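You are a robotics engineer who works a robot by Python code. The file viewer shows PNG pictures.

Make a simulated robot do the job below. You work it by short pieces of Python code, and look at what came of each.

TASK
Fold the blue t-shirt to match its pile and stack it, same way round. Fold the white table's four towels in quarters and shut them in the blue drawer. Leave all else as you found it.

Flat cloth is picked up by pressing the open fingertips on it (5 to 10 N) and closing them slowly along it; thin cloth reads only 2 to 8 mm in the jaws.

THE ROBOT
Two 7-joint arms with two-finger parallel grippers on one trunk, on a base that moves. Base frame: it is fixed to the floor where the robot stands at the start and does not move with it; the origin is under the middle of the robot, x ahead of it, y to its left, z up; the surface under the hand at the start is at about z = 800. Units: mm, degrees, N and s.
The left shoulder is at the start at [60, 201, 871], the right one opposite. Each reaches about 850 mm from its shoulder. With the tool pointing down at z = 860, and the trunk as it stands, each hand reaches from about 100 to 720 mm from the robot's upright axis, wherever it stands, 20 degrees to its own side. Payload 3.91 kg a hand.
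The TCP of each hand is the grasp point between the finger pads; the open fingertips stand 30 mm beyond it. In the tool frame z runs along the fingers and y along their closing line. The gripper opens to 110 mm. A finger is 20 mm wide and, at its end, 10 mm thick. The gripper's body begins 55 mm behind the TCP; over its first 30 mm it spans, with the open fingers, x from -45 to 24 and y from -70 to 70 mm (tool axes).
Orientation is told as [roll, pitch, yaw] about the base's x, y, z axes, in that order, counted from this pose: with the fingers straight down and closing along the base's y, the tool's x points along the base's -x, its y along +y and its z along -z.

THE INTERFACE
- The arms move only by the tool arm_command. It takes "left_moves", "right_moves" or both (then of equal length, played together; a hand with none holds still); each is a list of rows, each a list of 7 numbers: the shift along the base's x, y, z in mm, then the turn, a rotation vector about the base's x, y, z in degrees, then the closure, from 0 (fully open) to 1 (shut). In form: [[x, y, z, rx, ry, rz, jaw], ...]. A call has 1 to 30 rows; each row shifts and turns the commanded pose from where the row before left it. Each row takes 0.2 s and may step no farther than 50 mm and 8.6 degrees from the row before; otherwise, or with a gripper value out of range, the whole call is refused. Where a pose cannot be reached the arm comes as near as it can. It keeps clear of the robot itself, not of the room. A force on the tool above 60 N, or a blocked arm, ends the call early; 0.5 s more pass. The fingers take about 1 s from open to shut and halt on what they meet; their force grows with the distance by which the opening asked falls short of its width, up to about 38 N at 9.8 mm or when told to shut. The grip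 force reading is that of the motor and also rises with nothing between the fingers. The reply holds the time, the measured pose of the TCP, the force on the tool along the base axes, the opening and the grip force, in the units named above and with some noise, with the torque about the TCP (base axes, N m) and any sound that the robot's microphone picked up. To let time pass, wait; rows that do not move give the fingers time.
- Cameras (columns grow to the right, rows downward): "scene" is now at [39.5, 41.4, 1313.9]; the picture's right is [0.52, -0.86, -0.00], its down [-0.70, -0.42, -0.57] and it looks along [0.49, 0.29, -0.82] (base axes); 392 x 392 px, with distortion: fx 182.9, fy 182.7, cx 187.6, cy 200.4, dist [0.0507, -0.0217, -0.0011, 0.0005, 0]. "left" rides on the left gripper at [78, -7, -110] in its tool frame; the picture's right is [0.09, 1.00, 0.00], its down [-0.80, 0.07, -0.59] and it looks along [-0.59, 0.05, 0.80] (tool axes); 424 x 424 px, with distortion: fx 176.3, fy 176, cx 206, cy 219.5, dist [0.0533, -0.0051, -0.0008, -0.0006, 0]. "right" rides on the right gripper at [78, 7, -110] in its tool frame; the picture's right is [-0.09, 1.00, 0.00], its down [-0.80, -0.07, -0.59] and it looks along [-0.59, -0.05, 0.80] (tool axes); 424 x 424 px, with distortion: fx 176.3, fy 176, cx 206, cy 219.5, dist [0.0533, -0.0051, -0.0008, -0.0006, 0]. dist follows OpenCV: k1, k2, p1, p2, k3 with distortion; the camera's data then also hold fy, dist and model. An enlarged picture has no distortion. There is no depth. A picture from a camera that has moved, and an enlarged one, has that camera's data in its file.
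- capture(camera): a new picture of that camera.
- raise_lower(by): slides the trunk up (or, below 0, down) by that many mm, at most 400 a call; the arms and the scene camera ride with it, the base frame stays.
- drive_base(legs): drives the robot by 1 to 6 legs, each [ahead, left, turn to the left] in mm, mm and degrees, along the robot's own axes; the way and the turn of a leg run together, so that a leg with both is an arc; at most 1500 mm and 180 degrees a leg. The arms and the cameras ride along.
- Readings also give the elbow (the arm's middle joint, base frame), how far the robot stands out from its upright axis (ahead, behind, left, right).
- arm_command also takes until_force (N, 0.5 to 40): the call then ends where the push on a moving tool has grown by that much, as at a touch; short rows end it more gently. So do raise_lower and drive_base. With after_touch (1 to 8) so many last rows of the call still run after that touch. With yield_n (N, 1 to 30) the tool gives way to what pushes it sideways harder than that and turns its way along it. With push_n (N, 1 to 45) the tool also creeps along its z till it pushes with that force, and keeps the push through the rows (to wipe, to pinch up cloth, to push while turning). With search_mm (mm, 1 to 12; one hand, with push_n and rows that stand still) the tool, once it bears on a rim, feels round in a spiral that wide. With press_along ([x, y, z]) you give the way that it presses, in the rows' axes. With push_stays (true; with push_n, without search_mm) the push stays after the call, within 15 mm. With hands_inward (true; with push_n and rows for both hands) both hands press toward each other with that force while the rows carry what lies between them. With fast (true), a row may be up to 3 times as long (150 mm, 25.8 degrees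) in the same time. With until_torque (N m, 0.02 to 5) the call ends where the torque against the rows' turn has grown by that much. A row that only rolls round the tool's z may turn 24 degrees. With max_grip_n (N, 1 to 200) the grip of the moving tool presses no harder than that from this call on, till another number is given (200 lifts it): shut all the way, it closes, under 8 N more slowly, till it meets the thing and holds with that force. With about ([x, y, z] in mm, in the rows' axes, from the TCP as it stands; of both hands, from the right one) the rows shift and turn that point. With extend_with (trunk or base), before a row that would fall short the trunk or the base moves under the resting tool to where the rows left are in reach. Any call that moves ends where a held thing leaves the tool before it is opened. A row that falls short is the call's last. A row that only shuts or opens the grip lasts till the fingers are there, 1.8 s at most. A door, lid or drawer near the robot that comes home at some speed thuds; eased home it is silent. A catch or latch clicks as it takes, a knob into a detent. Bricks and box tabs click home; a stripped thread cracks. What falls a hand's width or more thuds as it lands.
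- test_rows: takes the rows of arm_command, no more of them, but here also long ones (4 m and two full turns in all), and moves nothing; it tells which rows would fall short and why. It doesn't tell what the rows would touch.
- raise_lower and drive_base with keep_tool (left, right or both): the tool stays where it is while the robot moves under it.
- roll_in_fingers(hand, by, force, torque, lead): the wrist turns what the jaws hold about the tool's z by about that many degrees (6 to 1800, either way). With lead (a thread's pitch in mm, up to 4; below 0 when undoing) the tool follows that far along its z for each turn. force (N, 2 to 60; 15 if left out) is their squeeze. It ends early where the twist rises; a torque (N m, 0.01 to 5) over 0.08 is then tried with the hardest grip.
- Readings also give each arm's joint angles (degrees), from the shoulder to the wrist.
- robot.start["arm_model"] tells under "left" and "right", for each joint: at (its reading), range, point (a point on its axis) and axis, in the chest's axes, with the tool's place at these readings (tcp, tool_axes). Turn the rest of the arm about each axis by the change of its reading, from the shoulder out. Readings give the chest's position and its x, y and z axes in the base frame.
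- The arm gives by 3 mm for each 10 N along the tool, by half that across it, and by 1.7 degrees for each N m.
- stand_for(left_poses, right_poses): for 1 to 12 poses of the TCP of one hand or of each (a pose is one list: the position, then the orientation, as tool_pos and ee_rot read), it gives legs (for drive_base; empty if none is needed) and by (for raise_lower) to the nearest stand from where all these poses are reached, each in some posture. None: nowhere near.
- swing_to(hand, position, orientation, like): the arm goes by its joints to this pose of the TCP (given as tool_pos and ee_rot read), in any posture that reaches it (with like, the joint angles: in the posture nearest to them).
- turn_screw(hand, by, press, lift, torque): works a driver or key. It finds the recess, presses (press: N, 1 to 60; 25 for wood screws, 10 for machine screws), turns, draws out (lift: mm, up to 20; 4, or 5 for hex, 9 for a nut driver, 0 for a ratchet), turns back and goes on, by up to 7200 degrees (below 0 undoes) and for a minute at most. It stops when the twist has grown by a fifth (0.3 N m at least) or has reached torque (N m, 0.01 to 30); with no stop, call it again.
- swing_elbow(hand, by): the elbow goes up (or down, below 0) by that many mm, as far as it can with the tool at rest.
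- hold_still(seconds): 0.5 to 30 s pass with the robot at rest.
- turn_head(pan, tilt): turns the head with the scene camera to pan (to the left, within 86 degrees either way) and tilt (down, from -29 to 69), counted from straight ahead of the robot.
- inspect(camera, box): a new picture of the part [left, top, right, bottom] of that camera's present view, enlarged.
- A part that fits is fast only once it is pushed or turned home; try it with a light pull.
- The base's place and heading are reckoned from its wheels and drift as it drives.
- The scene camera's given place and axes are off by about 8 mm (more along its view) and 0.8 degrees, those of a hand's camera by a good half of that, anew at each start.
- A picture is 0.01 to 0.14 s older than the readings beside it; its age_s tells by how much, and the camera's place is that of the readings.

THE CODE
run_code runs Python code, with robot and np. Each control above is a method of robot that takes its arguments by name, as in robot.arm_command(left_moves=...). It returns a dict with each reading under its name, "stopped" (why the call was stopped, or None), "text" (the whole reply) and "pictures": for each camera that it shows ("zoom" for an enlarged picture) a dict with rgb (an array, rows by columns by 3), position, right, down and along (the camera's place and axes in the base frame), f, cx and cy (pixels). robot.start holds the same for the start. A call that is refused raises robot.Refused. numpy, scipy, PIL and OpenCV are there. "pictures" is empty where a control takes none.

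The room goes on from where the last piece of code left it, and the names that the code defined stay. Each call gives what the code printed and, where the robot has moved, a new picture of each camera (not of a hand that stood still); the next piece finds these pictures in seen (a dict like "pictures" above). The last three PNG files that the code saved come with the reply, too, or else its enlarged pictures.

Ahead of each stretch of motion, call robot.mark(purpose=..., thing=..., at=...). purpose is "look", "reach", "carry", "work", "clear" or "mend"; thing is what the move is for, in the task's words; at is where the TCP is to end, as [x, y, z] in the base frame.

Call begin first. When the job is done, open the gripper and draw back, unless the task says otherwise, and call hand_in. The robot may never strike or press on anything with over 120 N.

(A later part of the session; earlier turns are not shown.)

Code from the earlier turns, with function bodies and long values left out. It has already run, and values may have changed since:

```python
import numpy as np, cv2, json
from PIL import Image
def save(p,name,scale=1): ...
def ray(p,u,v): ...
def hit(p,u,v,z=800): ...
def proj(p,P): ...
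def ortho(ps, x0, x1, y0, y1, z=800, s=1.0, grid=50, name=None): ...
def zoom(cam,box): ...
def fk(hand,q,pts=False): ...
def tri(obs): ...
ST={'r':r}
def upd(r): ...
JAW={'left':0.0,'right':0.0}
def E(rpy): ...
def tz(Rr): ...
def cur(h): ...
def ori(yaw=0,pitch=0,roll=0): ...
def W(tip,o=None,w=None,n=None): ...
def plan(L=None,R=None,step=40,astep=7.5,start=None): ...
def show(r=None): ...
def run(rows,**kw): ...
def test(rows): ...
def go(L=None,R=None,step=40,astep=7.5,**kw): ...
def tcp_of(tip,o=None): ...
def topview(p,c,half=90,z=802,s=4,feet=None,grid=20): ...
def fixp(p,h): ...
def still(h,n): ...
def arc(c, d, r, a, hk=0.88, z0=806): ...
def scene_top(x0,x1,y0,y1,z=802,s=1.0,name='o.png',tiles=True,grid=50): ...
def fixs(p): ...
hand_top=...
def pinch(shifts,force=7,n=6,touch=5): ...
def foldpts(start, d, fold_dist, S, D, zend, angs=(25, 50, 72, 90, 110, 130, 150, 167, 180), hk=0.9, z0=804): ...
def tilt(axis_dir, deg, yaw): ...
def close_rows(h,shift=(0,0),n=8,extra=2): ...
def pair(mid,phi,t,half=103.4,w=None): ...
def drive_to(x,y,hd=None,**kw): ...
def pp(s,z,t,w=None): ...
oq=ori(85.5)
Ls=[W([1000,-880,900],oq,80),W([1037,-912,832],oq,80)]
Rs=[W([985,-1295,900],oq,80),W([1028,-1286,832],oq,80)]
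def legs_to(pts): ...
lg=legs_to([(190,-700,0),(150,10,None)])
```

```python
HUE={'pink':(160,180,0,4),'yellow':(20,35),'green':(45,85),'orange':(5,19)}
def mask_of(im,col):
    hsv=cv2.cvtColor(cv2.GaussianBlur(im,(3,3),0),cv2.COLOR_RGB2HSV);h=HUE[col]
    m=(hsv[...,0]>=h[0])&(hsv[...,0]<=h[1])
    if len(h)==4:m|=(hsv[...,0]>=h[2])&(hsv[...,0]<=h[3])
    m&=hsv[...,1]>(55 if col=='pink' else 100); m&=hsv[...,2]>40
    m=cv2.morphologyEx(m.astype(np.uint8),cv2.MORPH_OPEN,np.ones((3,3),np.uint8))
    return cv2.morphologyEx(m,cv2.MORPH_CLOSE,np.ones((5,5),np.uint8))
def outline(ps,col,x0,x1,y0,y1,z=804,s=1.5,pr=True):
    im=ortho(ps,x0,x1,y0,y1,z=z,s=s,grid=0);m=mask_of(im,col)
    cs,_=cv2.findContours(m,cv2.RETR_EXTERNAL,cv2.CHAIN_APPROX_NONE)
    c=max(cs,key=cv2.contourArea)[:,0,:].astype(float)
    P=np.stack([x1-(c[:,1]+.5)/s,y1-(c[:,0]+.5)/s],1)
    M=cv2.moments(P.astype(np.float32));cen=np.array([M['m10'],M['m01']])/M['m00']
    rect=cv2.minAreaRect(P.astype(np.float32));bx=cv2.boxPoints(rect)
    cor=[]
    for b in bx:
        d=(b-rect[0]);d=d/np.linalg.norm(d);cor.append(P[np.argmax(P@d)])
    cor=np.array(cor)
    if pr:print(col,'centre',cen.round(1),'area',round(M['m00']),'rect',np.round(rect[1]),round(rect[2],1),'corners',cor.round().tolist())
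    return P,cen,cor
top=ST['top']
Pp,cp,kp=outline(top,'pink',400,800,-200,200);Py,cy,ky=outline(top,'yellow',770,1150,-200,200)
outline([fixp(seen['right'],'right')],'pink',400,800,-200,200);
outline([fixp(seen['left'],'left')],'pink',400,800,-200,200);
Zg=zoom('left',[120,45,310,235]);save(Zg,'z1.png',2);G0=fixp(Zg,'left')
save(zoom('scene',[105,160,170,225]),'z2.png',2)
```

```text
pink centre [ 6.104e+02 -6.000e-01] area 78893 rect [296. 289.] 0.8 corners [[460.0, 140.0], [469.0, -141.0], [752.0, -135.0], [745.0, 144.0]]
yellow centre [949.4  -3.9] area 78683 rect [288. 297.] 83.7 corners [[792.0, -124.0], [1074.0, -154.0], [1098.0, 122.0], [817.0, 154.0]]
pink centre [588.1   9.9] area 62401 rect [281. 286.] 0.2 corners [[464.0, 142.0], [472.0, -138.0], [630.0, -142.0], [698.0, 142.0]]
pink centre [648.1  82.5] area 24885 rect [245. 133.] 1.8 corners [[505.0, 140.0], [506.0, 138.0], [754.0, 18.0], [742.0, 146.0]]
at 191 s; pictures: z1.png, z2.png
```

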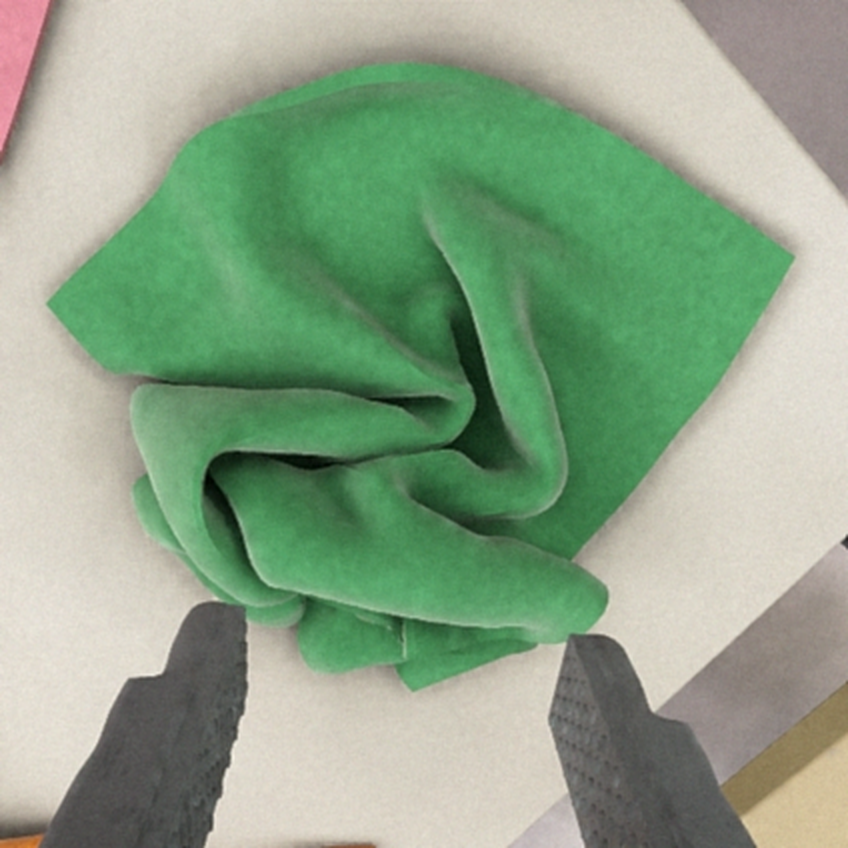

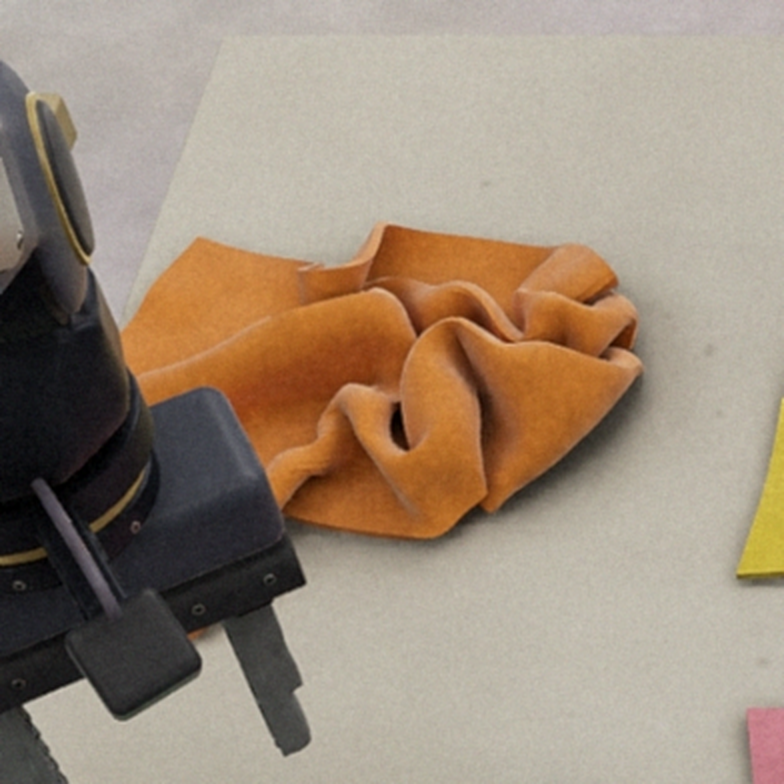

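```python
robot.mark(purpose='reach',thing='pink towel',at=[610,100,833])
o9=ori(90)
Ls=[W([610,120,880],ori(80),40),W([610,100,812],o9,40,n=3)];Rs=[W([613,-115,880],ori(80),40),W([613,-100,812],o9,40,n=3)]
layL=[W([500,100,955]),W([520,100,918],tilt((1,0),15,90)),W([632,100,817],tilt((1,0),40,90))]
layR=[W([500,-100,955]),W([520,-100,918],tilt((1,0),15,90)),W([632,-100,817],tilt((1,0),40,90))]
t=test(plan(Ls+layL,Rs+layR))
if 'every row' in t:
    run(plan(Ls,Rs));show()
    pinch({'left':(0,0),'right':(0,0)},n=8,touch=5)
    robot.mark(purpose='work',thing='pink towel: fold in half',at=[612,100,840])
    go([W([590,100,860]),W([545,100,925]),W([505,100,955])],[W([592,-100,860]),W([546,-100,925]),W([505,-100,955])],step=25)
    save(zoom('scene',[140,215,260,335]),'z1.png',2)
```

```text
every row is in reach
t 193.8 stopped: None base [140.8, 40.5, -0.0]
  left tip [610.3 100.7 812.8] rot [0.2, 0.1, 90.1] F [0.1, 0.2, -0.3] w 40.5 g 0.0 q [-47, 77, -47, 95, 50, 37, 72]
  right tip [613.4 -99.9 812. ] rot [0.2, 0.0, 90.0] F [0.1, 0.1, -0.1] w 40.2 g 0.0 q [-7, 59, -5, 98, -34, 29, -55]
t 212.8 stopped: None base [140.8, 40.5, -0.0]
  left tip [611.1 100.6 803.6] rot [-0.3, 0.0, 90.0] F [-0.5, -0.7, 6.8] w 6.0 g 5.7 q [-46, 78, -46, 94, 51, 36, 72]
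  right tip [613.8 -99.6 803.6] rot [-0.1, -0.3, 90.1] F [-1.1, 0.8, 7.0] w 6.0 g 5.5 q [-7, 60, -5, 98, -34, 28, -55]
t 215.3 stopped: None base [140.8, 40.5, -0.0]
  left tip [504.2 100.6 951.4] rot [0.2, 0.0, 90.0] F [0.4, -0.7, -0.4] w 6.0 g 4.6 q [-72, 56, -60, 118, 42, 44, 79]
  right tip [504.8 -99.6 952.9] rot [-0.1, -0.4, 90.1] F [0.1, 0.6, -0.7] w 6.0 g 5.6 q [-15, 28, -2, 123, -31, 37, -50]
at 216 s; pictures: scene, right, left, z1.png
```

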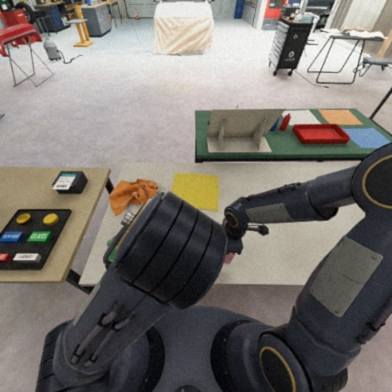

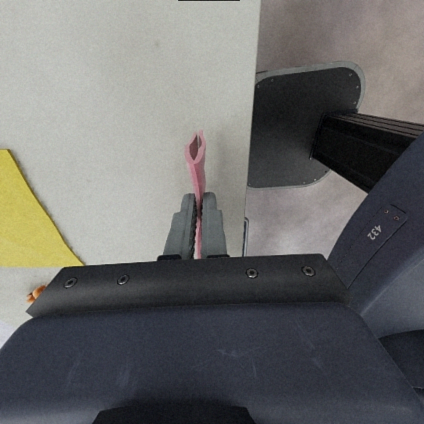

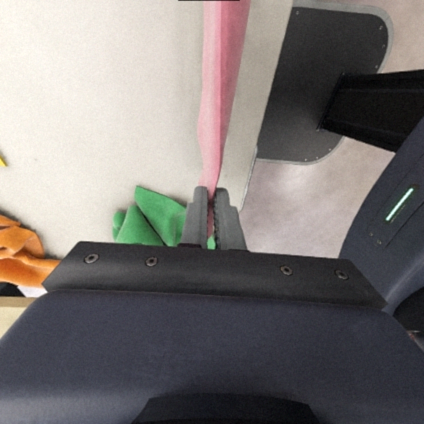

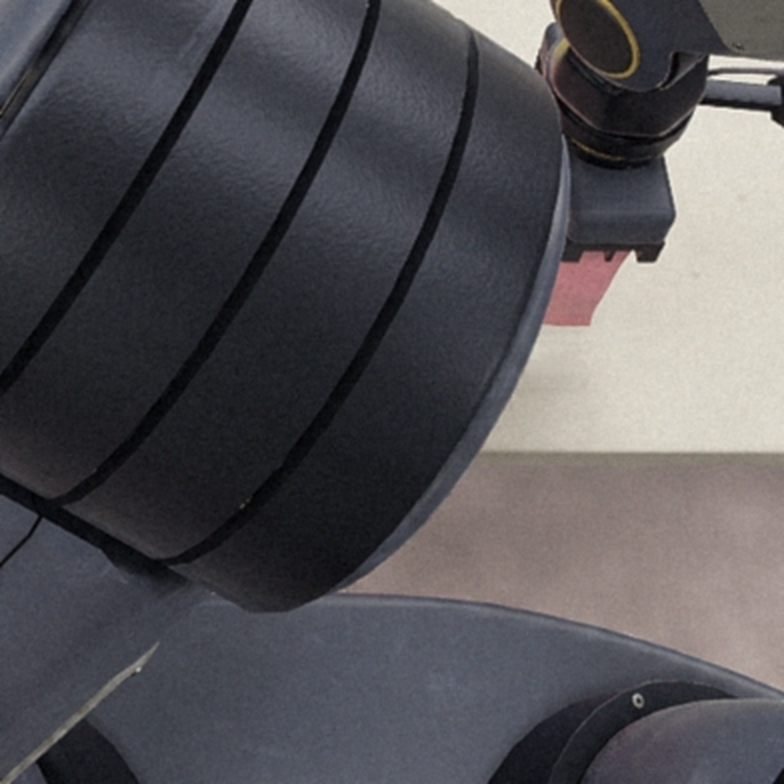

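```python
def lay_seq(p_td,d,Lh,zs,tiltf=40,drag=25):
    # p_td: xy where the free edge touches; d: travel direction; Lh: hanging length under the tips; zs: surface height
    d=np.array(d,float);p=np.array(p_td,float);tot=Lh-6+drag
    prof=[(0,Lh+3,0),(28,Lh-7,8),(0.52*tot,0.66*Lh,0.5*tiltf),(0.82*tot,0.31*Lh,0.85*tiltf),(tot,15,tiltf)]
    return [((*(p+d*s),zs+z),t) for s,z,t in prof]
sq=lay_seq((492,0),(1,0),124,802)
Ls=[W([p[0],100,p[2]],tilt((1,0),t,90)) for p,t in sq];Rs=[W([p[0],-100,p[2]],tilt((1,0),t,90)) for p,t in sq]
rows=plan(Ls,Rs,step=22)
if 'every row' in test(rows):
    run(rows);show()
    hand_top((580,40),(580,-130),half=110,z=808,s=2.8)
```

```text
every row is in reach
t 221.3 stopped: None base [140.8, 40.5, -0.0]
  left tip [635.   99.6 817.5] rot [39.8, 0.0, 90.0] F [0.3, -2.4, -0.7] w 5.8 g 4.8 q [-22, 95, -46, 38, 35, 99, 93]
  right tip [634.5 -99.8 816.8] rot [40.2, 0.2, 90.2] F [0.4, 2.1, 0.3] w 5.8 g 4.8 q [0, 84, 3, 44, -18, 94, -76]
at 221 s; pictures: scene, right, left, o1.png
```

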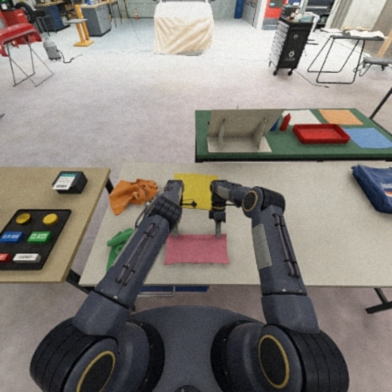

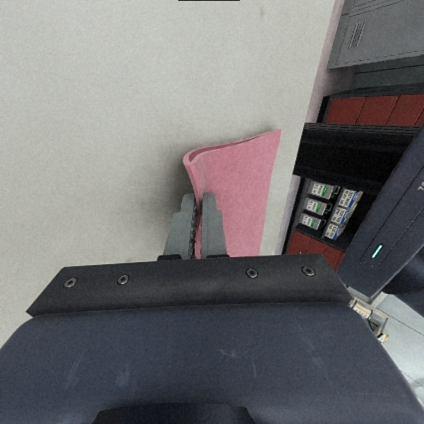

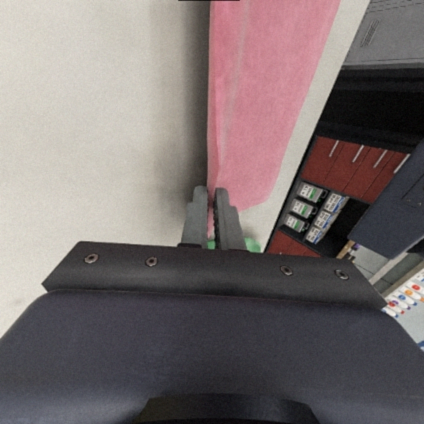

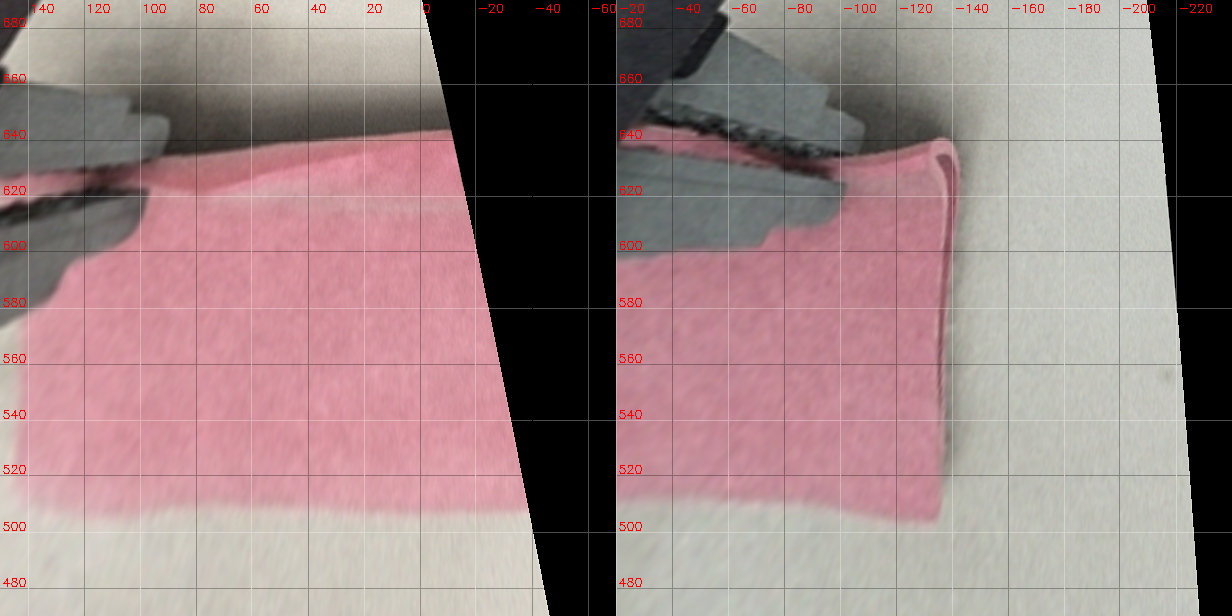

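```python
robot.mark(purpose='clear',thing='pink towel',at=[690,100,900])
def release_rows(hs,d,w=26,back=28,up=45,tl=25,yaw=90):
    out={}
    for h in hs:
        p,o=cur(h);d3=np.array([*d,0.])
        out[h]=[W(p+[0,0,.6],None,16),W(p+[0,0,1.2],None,w),W(p+[0,0,2],None,w),W(p+d3*back+[0,0,6],None,w,n=2),W(p+d3*(back+20)+[0,0,up+20],tilt(d,tl,yaw),40)]
    return out
q=release_rows(('left','right'),(1,0))
go(q['left'],q['right'])
_=scene_top(380,1200,-300,600,s=1.2)
Pp,cp,kp=outline(ST['top'],'pink',400,800,-200,200,z=808)
```

```text
t 223.9 stopped: None base [140.8, 40.5, -0.0]
  left tip [683.2  99.5 882.6] rot [24.9, 0.2, 90.0] F [0.4, -1.7, -0.5] w 40.2 g 0.0 q [-29, 84, -51, 48, 36, 90, 90]
  right tip [682.3 -99.9 881.8] rot [24.8, 0.2, 89.9] F [0.5, 0.9, 0.0] w 39.8 g 0.1 q [-3, 71, 3, 53, -19, 84, -74]
pink centre [5.814e+02 2.000e-01] area 39949 rect [289. 152.] 90.0 corners [[508.0, -139.0], [654.0, -145.0], [652.0, 134.0], [504.0, 143.0]]
at 224 s; pictures: scene, right, left, o.png
```

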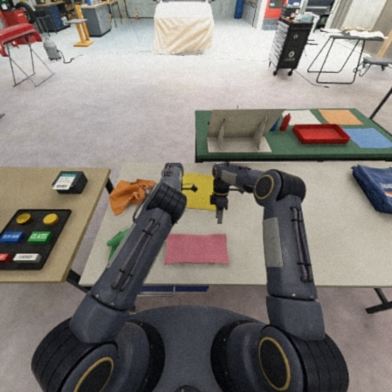

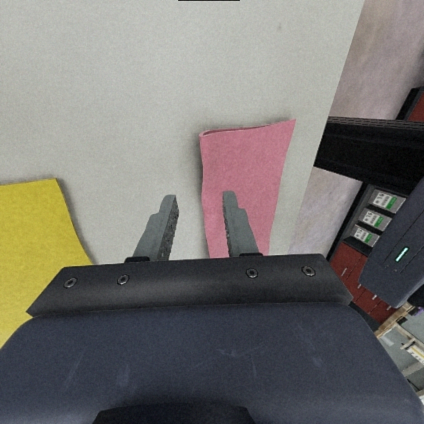

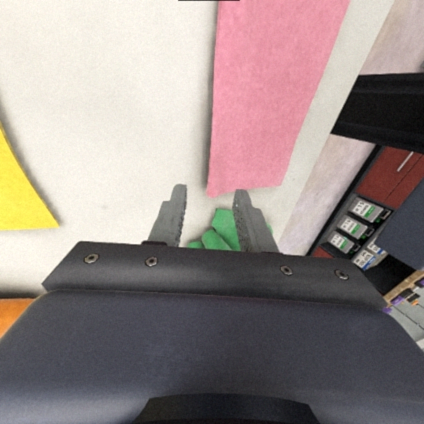

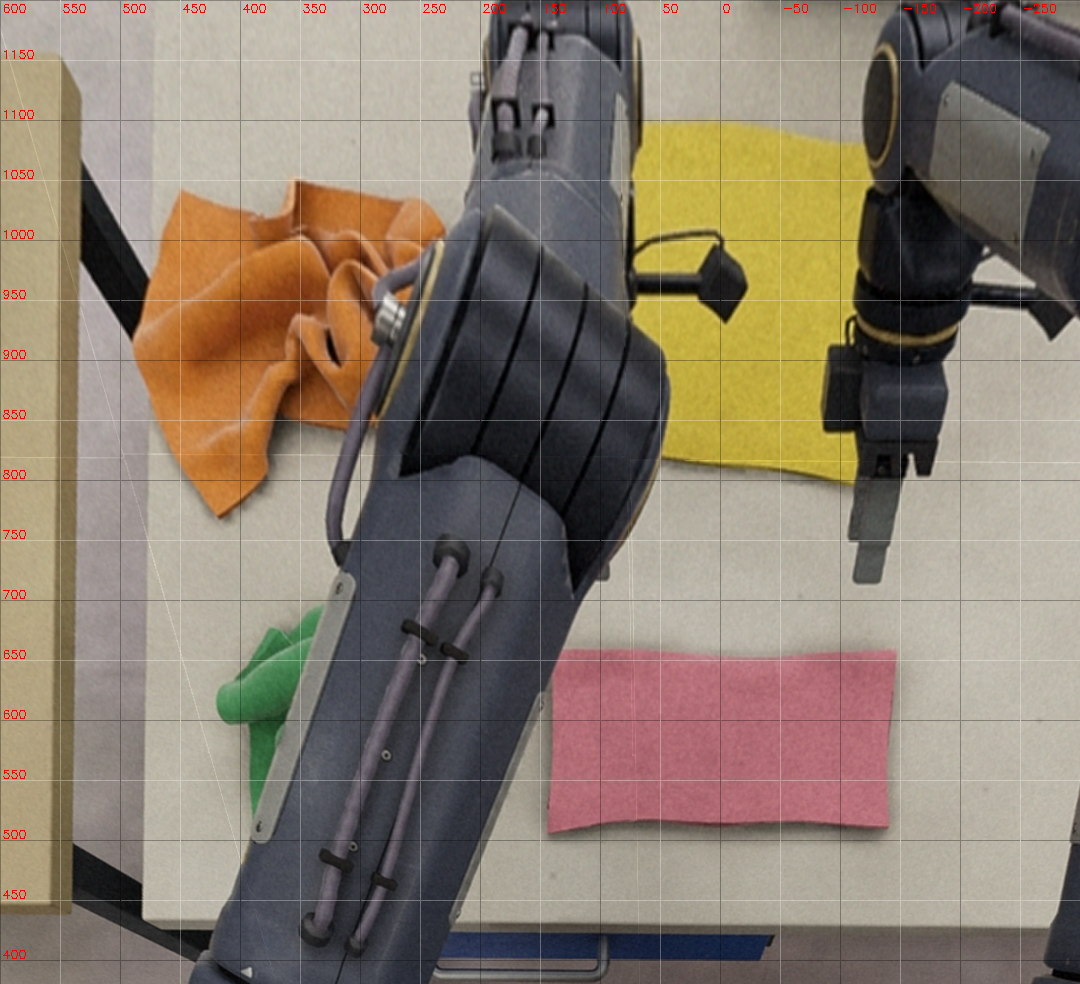

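```python
robot.mark(purpose='reach',thing='yellow towel',at=[961,95,833])
drive_to(300,30)
oy=ori(83.7)
r=upd(robot.swing_to(hand='left',position=[961,95,885],orientation=[0,0,83.7],like=[-10,72,5,45,-25,62,115]));show()
go(None,[W([939,-104,855],oy,40)])
hand_top((950,40),(945,-120),half=160,z=804,s=2,fl=[(961,95,83.7,40)],fr=[(939,-104,83.7,40)])
for h in ('left','right'): outline([fixp(robot.capture(camera=h)['pictures'][h],h)],'yellow',750,1150,-200,200)
_=scene_top(450,1200,-300,500,s=1.2)
```

```text
t 225.7 stopped: None base [302.5, 37.7, -0.5]
  left tip [843.7  83.5 881.8] rot [25.0, 0.1, 89.5] F [0.2, -1.6, -0.9] w 40.2 g 0.0 q [-29, 85, -51, 47, 35, 90, 90]
  right tip [ 841.4 -116.4  881.4] rot [25.0, 0.1, 89.4] F [0.4, 0.4, 0.0] w 39.8 g 0.0 q [-3, 71, 3, 53, -19, 84, -74]
t 228.7 stopped: None base [302.5, 37.7, -0.5]
  left tip [960.9  94.8 855.2] rot [0.3, 0.1, 83.6] F [0.2, -0.1, 0.0] w 40.2 g 0.1 q [-7, 80, 8, 40, -31, 67, 107]
  right tip [ 841.1 -116.3  881.8] rot [24.9, 0.2, 89.4] F [0.7, 0.7, 0.1] w 39.8 g 0.1 q [-3, 71, 3, 53, -19, 84, -74]
t 229.9 stopped: None base [302.5, 37.7, -0.5]
  left tip [961.   94.9 855.2] rot [0.3, 0.1, 83.6] F [0.1, -0.1, 0.2] w 40.2 g 0.1 q [-7, 80, 8, 40, -31, 67, 107]
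  right tip [ 939.3 -103.5  854.6] rot [0.3, 0.1, 83.5] F [0.4, 0.7, -0.3] w 39.8 g 0.1 q [-5, 72, 0, 52, -24, 60, -66]
yellow centre [955.2  53.9] area 45477 rect [180. 289.] 87.3 corners [[812.0, -14.0], [1097.0, -28.0], [1103.0, 125.0], [819.0, 156.0]]
yellow centre [942.  -62.9] area 38711 rect [176. 285.] 82.1 corners [[796.0, -121.0], [1077.0, -151.0], [1100.0, 11.0], [821.0, 48.0]]
at 230 s; pictures: scene, right, left, o1.png, o.png
```

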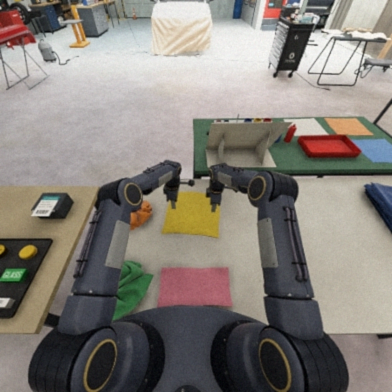

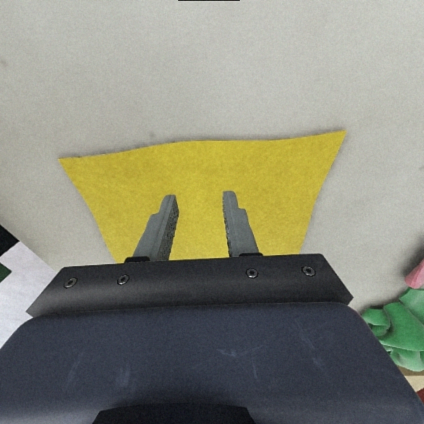

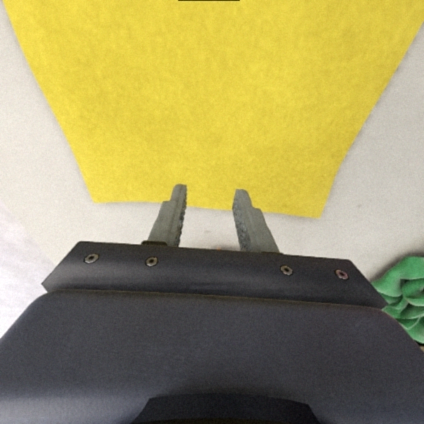

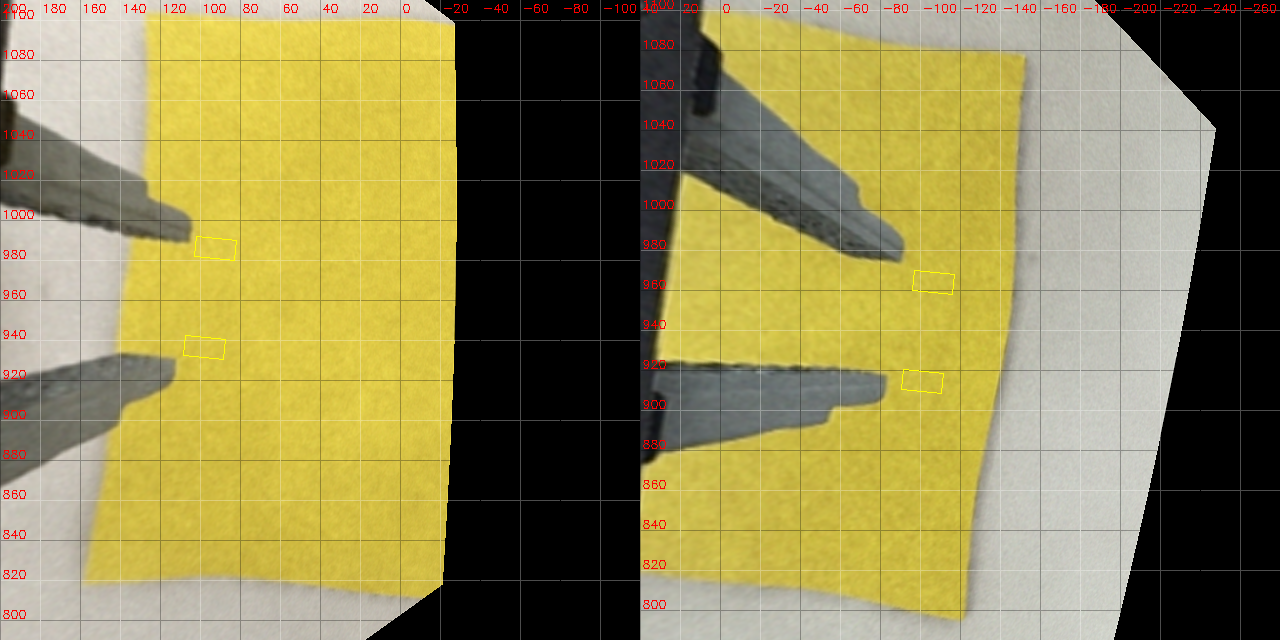

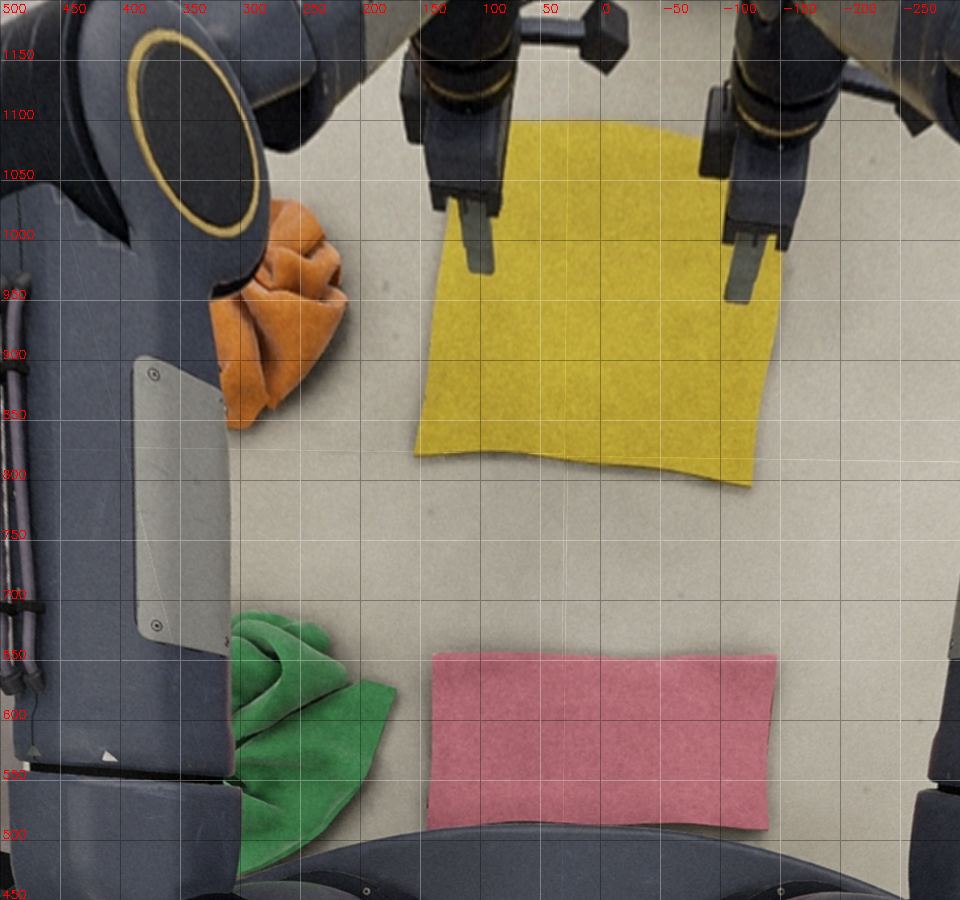

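```python
run(plan([W([961,95,811],oy,40,n=2)],[W([940,-104,811],oy,40,n=2)]))
r=pinch({'left':(0,1.6),'right':(0,1.6)},n=8,touch=5)
if min(r['left_width'],r['right_width'])>2:
    robot.mark(purpose='work',thing='yellow towel: fold in half',at=[835,100,840])
    Ls=[W([945,97,860]),W([895,98,925],ori(86)),W([820,100,958],ori(90)),W([700,100,958]),W([676,100,945])]
    Rs=[W([926,-102,860]),W([882,-101,925],ori(86)),W([820,-100,958],ori(90)),W([700,-100,958]),W([676,-100,945])]
    sq=lay_seq((674,0),(1,0),124,802)
    Ls2=[W([p[0],100,p[2]],tilt((1,0),t,90)) for p,t in sq];Rs2=[W([p[0],-100,p[2]],tilt((1,0),t,90)) for p,t in sq]
    if 'every row' in test(plan(Ls+Ls2,Rs+Rs2)):
        go(Ls,Rs,step=28)
        go(Ls2,Rs2,step=22)
        hand_top((760,40),(760,-130),half=110,z=808,s=2.8)
```

```text
t 253.9 stopped: None base [302.5, 37.7, -0.5]
  left tip [960.9  96.  803.5] rot [-0.6, -0.2, 83.8] F [0.1, -1.2, 7.1] w 6.0 g 5.9 q [-6, 86, 7, 38, -31, 62, 107]
  right tip [ 940.  -103.1  803.4] rot [-0.5, -0.2, 83.6] F [0.4, 0.4, 7.2] w 6.0 g 5.2 q [-3, 78, 0, 50, -24, 55, -66]
every row is in reach
t 257.5 stopped: None base [302.5, 37.7, -0.5]
  left tip [675.4 101.2 942.4] rot [0.4, 0.2, 89.8] F [0.2, -0.4, -0.2] w 6.0 g 5.5 q [-20, 37, 3, 118, -33, 39, 142]
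  right tip [675.2 -99.  942. ] rot [0.1, -0.1, 90.1] F [0.0, 0.5, -0.2] w 6.0 g 4.5 q [-17, 33, -3, 121, -31, 36, -49]
t 260.5 stopped: None base [302.6, 37.7, -0.5]
  left tip [816.6  99.2 816.4] rot [39.9, -0.1, 90.1] F [0.1, -2.5, -0.9] w 5.8 g 4.3 q [-5, 93, 7, 28, -17, 102, 108]
  right tip [ 816.8 -100.7  817.2] rot [40.1, -0.1, 90.1] F [1.0, 1.5, 0.0] w 5.8 g 4.3 q [-1, 90, 3, 31, -18, 101, -78]
at 261 s; pictures: scene, right, left, o1.png
```

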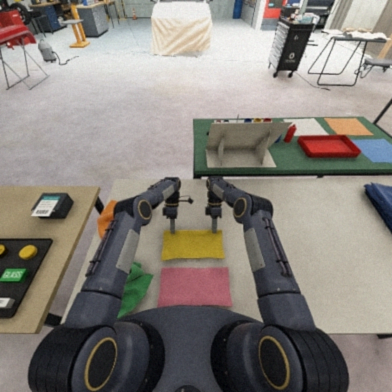

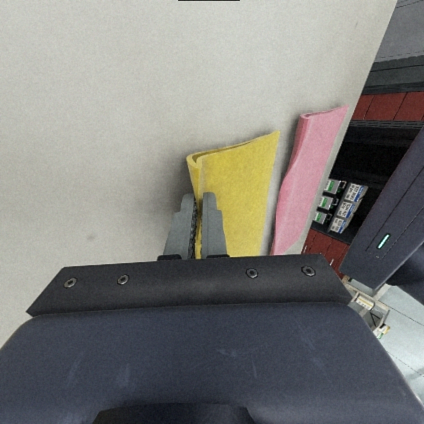

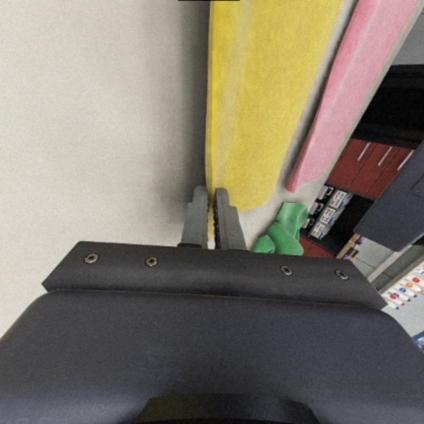

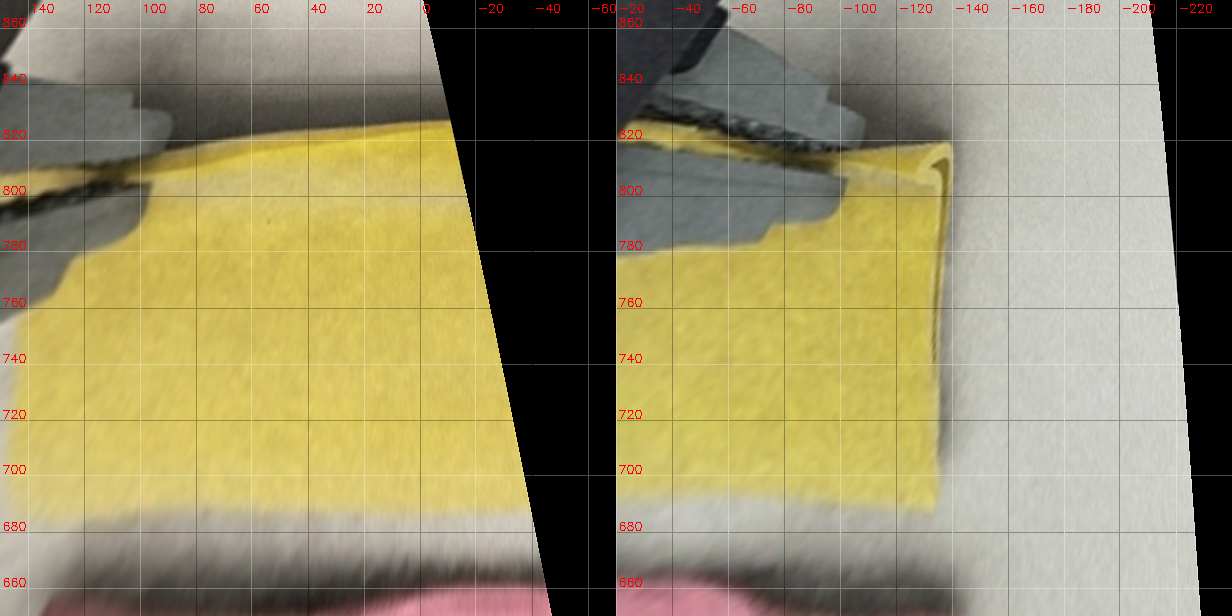

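```python
robot.mark(purpose='clear',thing='yellow towel',at=[860,100,930])
def release_rows(hs,d,w=26,back=28,up=45,tl=25,yaw=90):
    out={}
    for h in hs:
        p,o=cur(h);d3=np.array([*d,0.])
        out[h]=[W(p+[0,0,1.2],None,w*.6),W(p+[0,0,2.4],None,w),W(p+[0,0,3.6],None,w),W(p+d3*back+[0,0,7],None,w,n=2),W(p+d3*(back+20)+[0,0,up+20],tilt(d,tl,yaw),max(w,30))]
    return out
q=release_rows(('left','right'),(1,0),back=24)
go(q['left']+[W([760,290,960],ori(30),30)],q['right']+[W([790,-200,960],ori(70),30)])
robot.mark(purpose='reach',thing='green towel: two corners',at=[476,356,833])
r=upd(robot.drive_base(legs=legs_to([(165,90,None),(140,270,None)])));show()
_=scene_top(380,1150,-200,600,s=1.3)
outline(ST['top'],'yellow',660,900,-200,200,z=808);outline(ST['top'],'green',420,750,150,480,z=804);
```

```text
t 262.2 stopped: None base [302.5, 37.7, -0.5]
  left tip [836.1  98.8 822.5] rot [39.9, -0.1, 90.1] F [0.2, -2.6, -0.5] w 25.8 g 0.0 q [-6, 101, 6, 10, -18, 112, 105]
  right tip [ 841.2 -100.   824. ] rot [40.1, -0.1, 90.2] F [0.5, 1.4, 0.3] w 25.8 g 0.0 q [-2, 100, 3, 9, -18, 113, -82]
t 269.2 stopped: None base [139.9, 263.6, -0.8]
  left tip [673.5 330.7 822.2] rot [39.9, -0.1, 90.2] F [0.1, -2.3, -0.4] w 25.8 g 0.0 q [-6, 101, 6, 9, -18, 112, 105]
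  right tip [678.6 131.2 823.9] rot [40.1, -0.1, 90.3] F [1.1, 1.5, 0.2] w 25.8 g 0.0 q [-2, 100, 3, 9, -18, 113, -82]
yellow centre [691.6 123.1] area 6106 rect [133.  97.] 90.0 corners [[660.0, 67.0], [742.0, 68.0], [693.0, 200.0], [660.0, 200.0]]
green centre [559.6 322.8] area 31593 rect [231. 197.] 18.7 corners [[445.0, 372.0], [510.0, 219.0], [662.0, 274.0], [664.0, 400.0]]
at 269 s; pictures: scene, right, left, o.png
```

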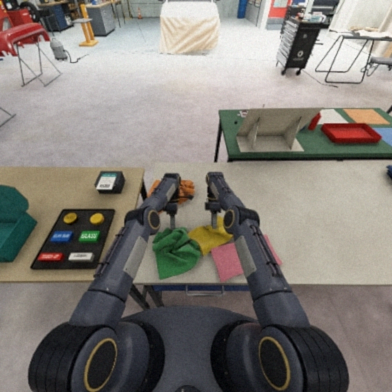

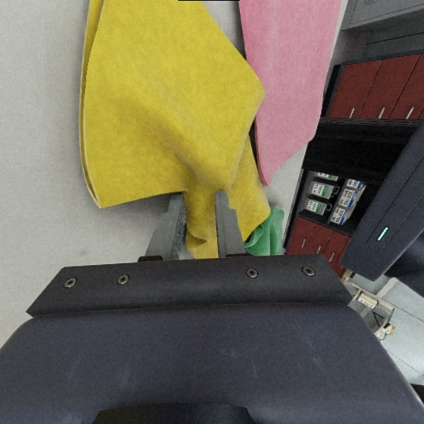

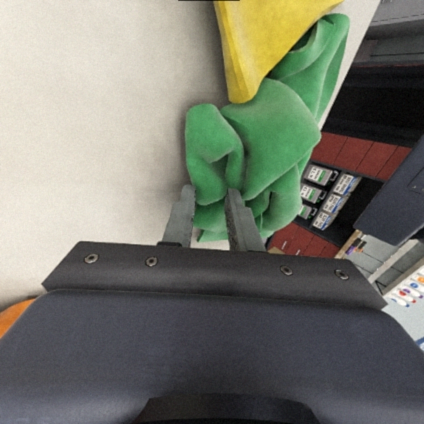

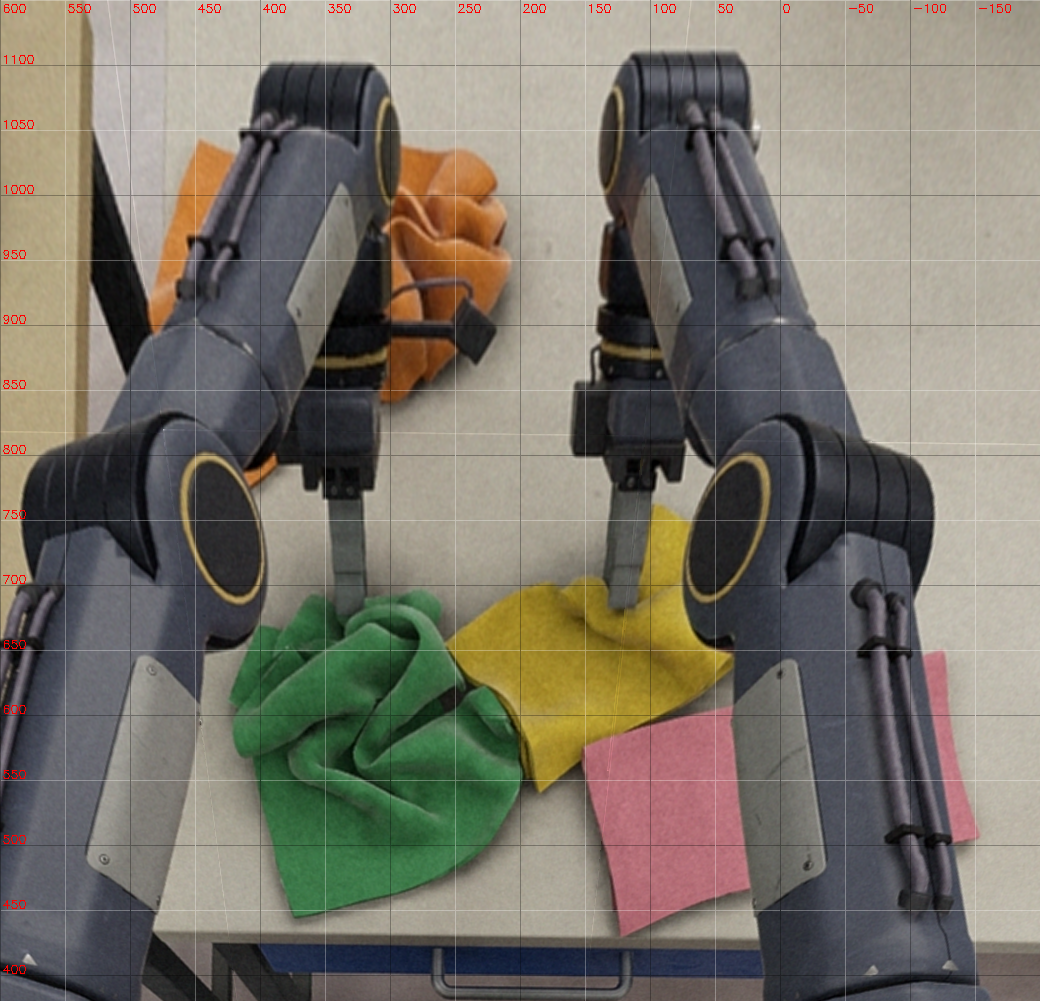

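```python
class Short(Exception): pass
def run(rows,check=True,**kw):
    n=len(next(iter(rows.values())))
    for i in range(0,n,30):
        a={h+'_moves':v[i:i+30] for h,v in rows.items()}
        exp={h:np.array(ST['r'][h+'_tool_pos'])+np.sum([x[:3] for x in v[i:i+30]],0) for h,v in rows.items()}
        r=upd(robot.arm_command(**a,**kw))
        for h,v in rows.items(): JAW[h]=v[i:i+30][-1][6]
        if r['stopped'] and check: show(r);raise Short(str(r['stopped']))
        if r['stopped']: print('STOPPED',r['stopped']);break
        if check and not kw:
            for h in rows:
                e=np.linalg.norm(np.array(r[h+'_tool_pos'])-exp[h])
                if e>12: show(r);print(r['text'][:300]);raise Short(f'{h} off by {e:.0f}')
    return r
def go(L=None,R=None,step=40,astep=7.5,**kw):
    rows=plan(L,R,step,astep)
    t=robot_test(rows)
    if 'every row' not in t: raise Short(t)
    r=run(rows,**kw);show(r);return r
import io,contextlib
def robot_test(rows):
    with contextlib.redirect_stdout(io.StringIO()): return test(rows)
def drive(pts,zmin=880,**kw):
    if not kw.get('keep_tool'):
        for h in ('left','right'): assert cur(h)[0][2]>zmin,(h,'too low to drive')
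    r=upd(robot.drive_base(legs=legs_to(pts),**kw));show(r)
    if r['stopped']: raise Short(str(r['stopped']))
    return r
robot.mark(purpose='mend',thing='towels shoved by the hands: lift clear',at=[640,480,1010])
go([W([678,331,845],tilt((1,0),32,90)),W([685,340,910],tilt((1,0),15,90)),W([640,480,985],ori(30),30)],
   [W([683,131,847],tilt((1,0),32,90)),W([690,120,910],tilt((1,0),15,90)),W([640,-130,985],ori(60),30)],step=35)
_=scene_top(380,1150,-250,550,s=1.3)
```

```text
t 272.6 stopped: None base [139.9, 263.7, -0.8]
  left tip [638.4 479.7 985.1] rot [0.0, -0.2, 30.0] F [-0.1, -0.3, -0.1] w 29.8 g 0.1 q [11, 36, 16, 95, -36, 57, 55]
  right tip [ 638.  -131.2  984.9] rot [0.0, 0.0, 60.0] F [0.1, 0.6, 0.1] w 29.8 g 0.0 q [15, 34, -5, 84, -19, 57, -70]
at 273 s; pictures: scene, right, left, o.png
```

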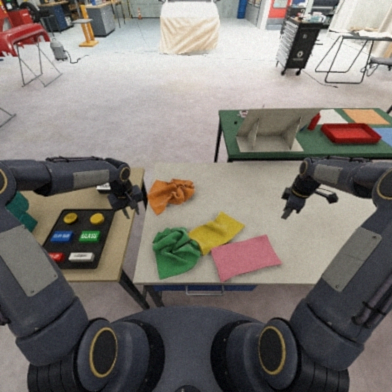

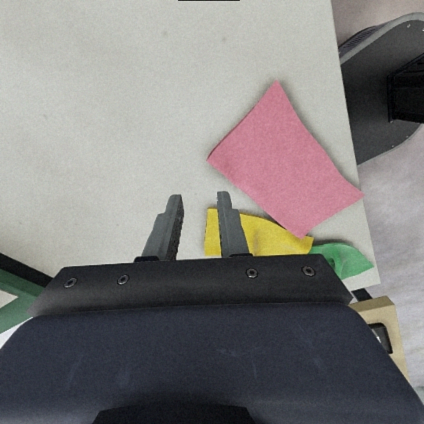

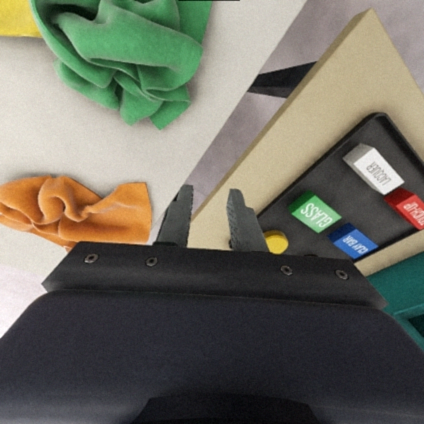

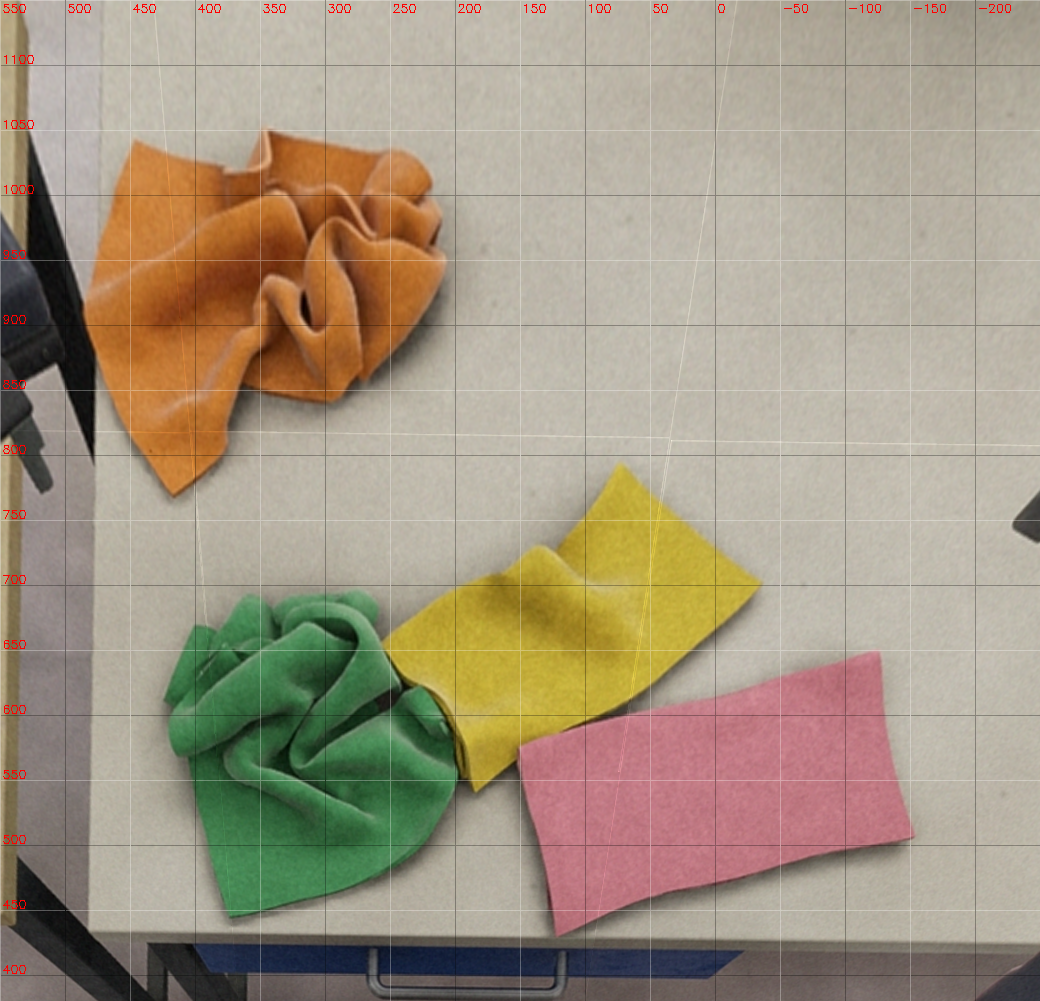

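```python
Zd=zoom('scene',[160,255,260,355]);save(Zd,'z1.png',2.5)
Z0=dict(position=np.array([39.5,41.4,1313.9]),right=np.array([.5168,-.8561,-.0004]),down=np.array([-.7033,-.4244,-.5703]),along=np.array([.4881,.295,-.8214]),f=364.5,cx=114.4,cy=254.1)
sp=robot.start['pictures'];L0=fixp(sp['left'],'left');R00=fixp(sp['right'],'right')
Z0['position']=Z0['position']+[6,3,0]
print('left bend',tri([(Z0,111.5,261),(L0,47,45)]))
print('right bend',tri([(Z0,185.5,295),(R00,352,8)]))
print('front lower corners',[hit(Z0,60,241,z).round() for z in (660,680,700)],[hit(Z0,258,336,z).round() for z in (660,680,700)])
im=Image.fromarray(np.hstack([np.asarray(sp['left']['rgb'])[0:110,0:110],np.asarray(sp['right']['rgb'])[0:110,314:424]]).astype(np.uint8)).resize((1100,550),Image.LANCZOS);im.save('z2.png')
```

```text
left bend (array([381.9, 257.5, 713.9]), [array([-1.3,  0.8]), array([-1.2,  3.4])])
right bend (array([388.8, 100.2, 720.6]), [array([-0.6, -1.2]), array([-2.2, -1.3])])
front lower corners [array([402., 402., 660.]), array([391., 391., 680.]), array([380., 380., 700.])] [array([413., -50., 660.]), array([402., -47., 680.]), array([390., -45., 700.])]
at 273 s; pictures: z1.png, z2.png
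```

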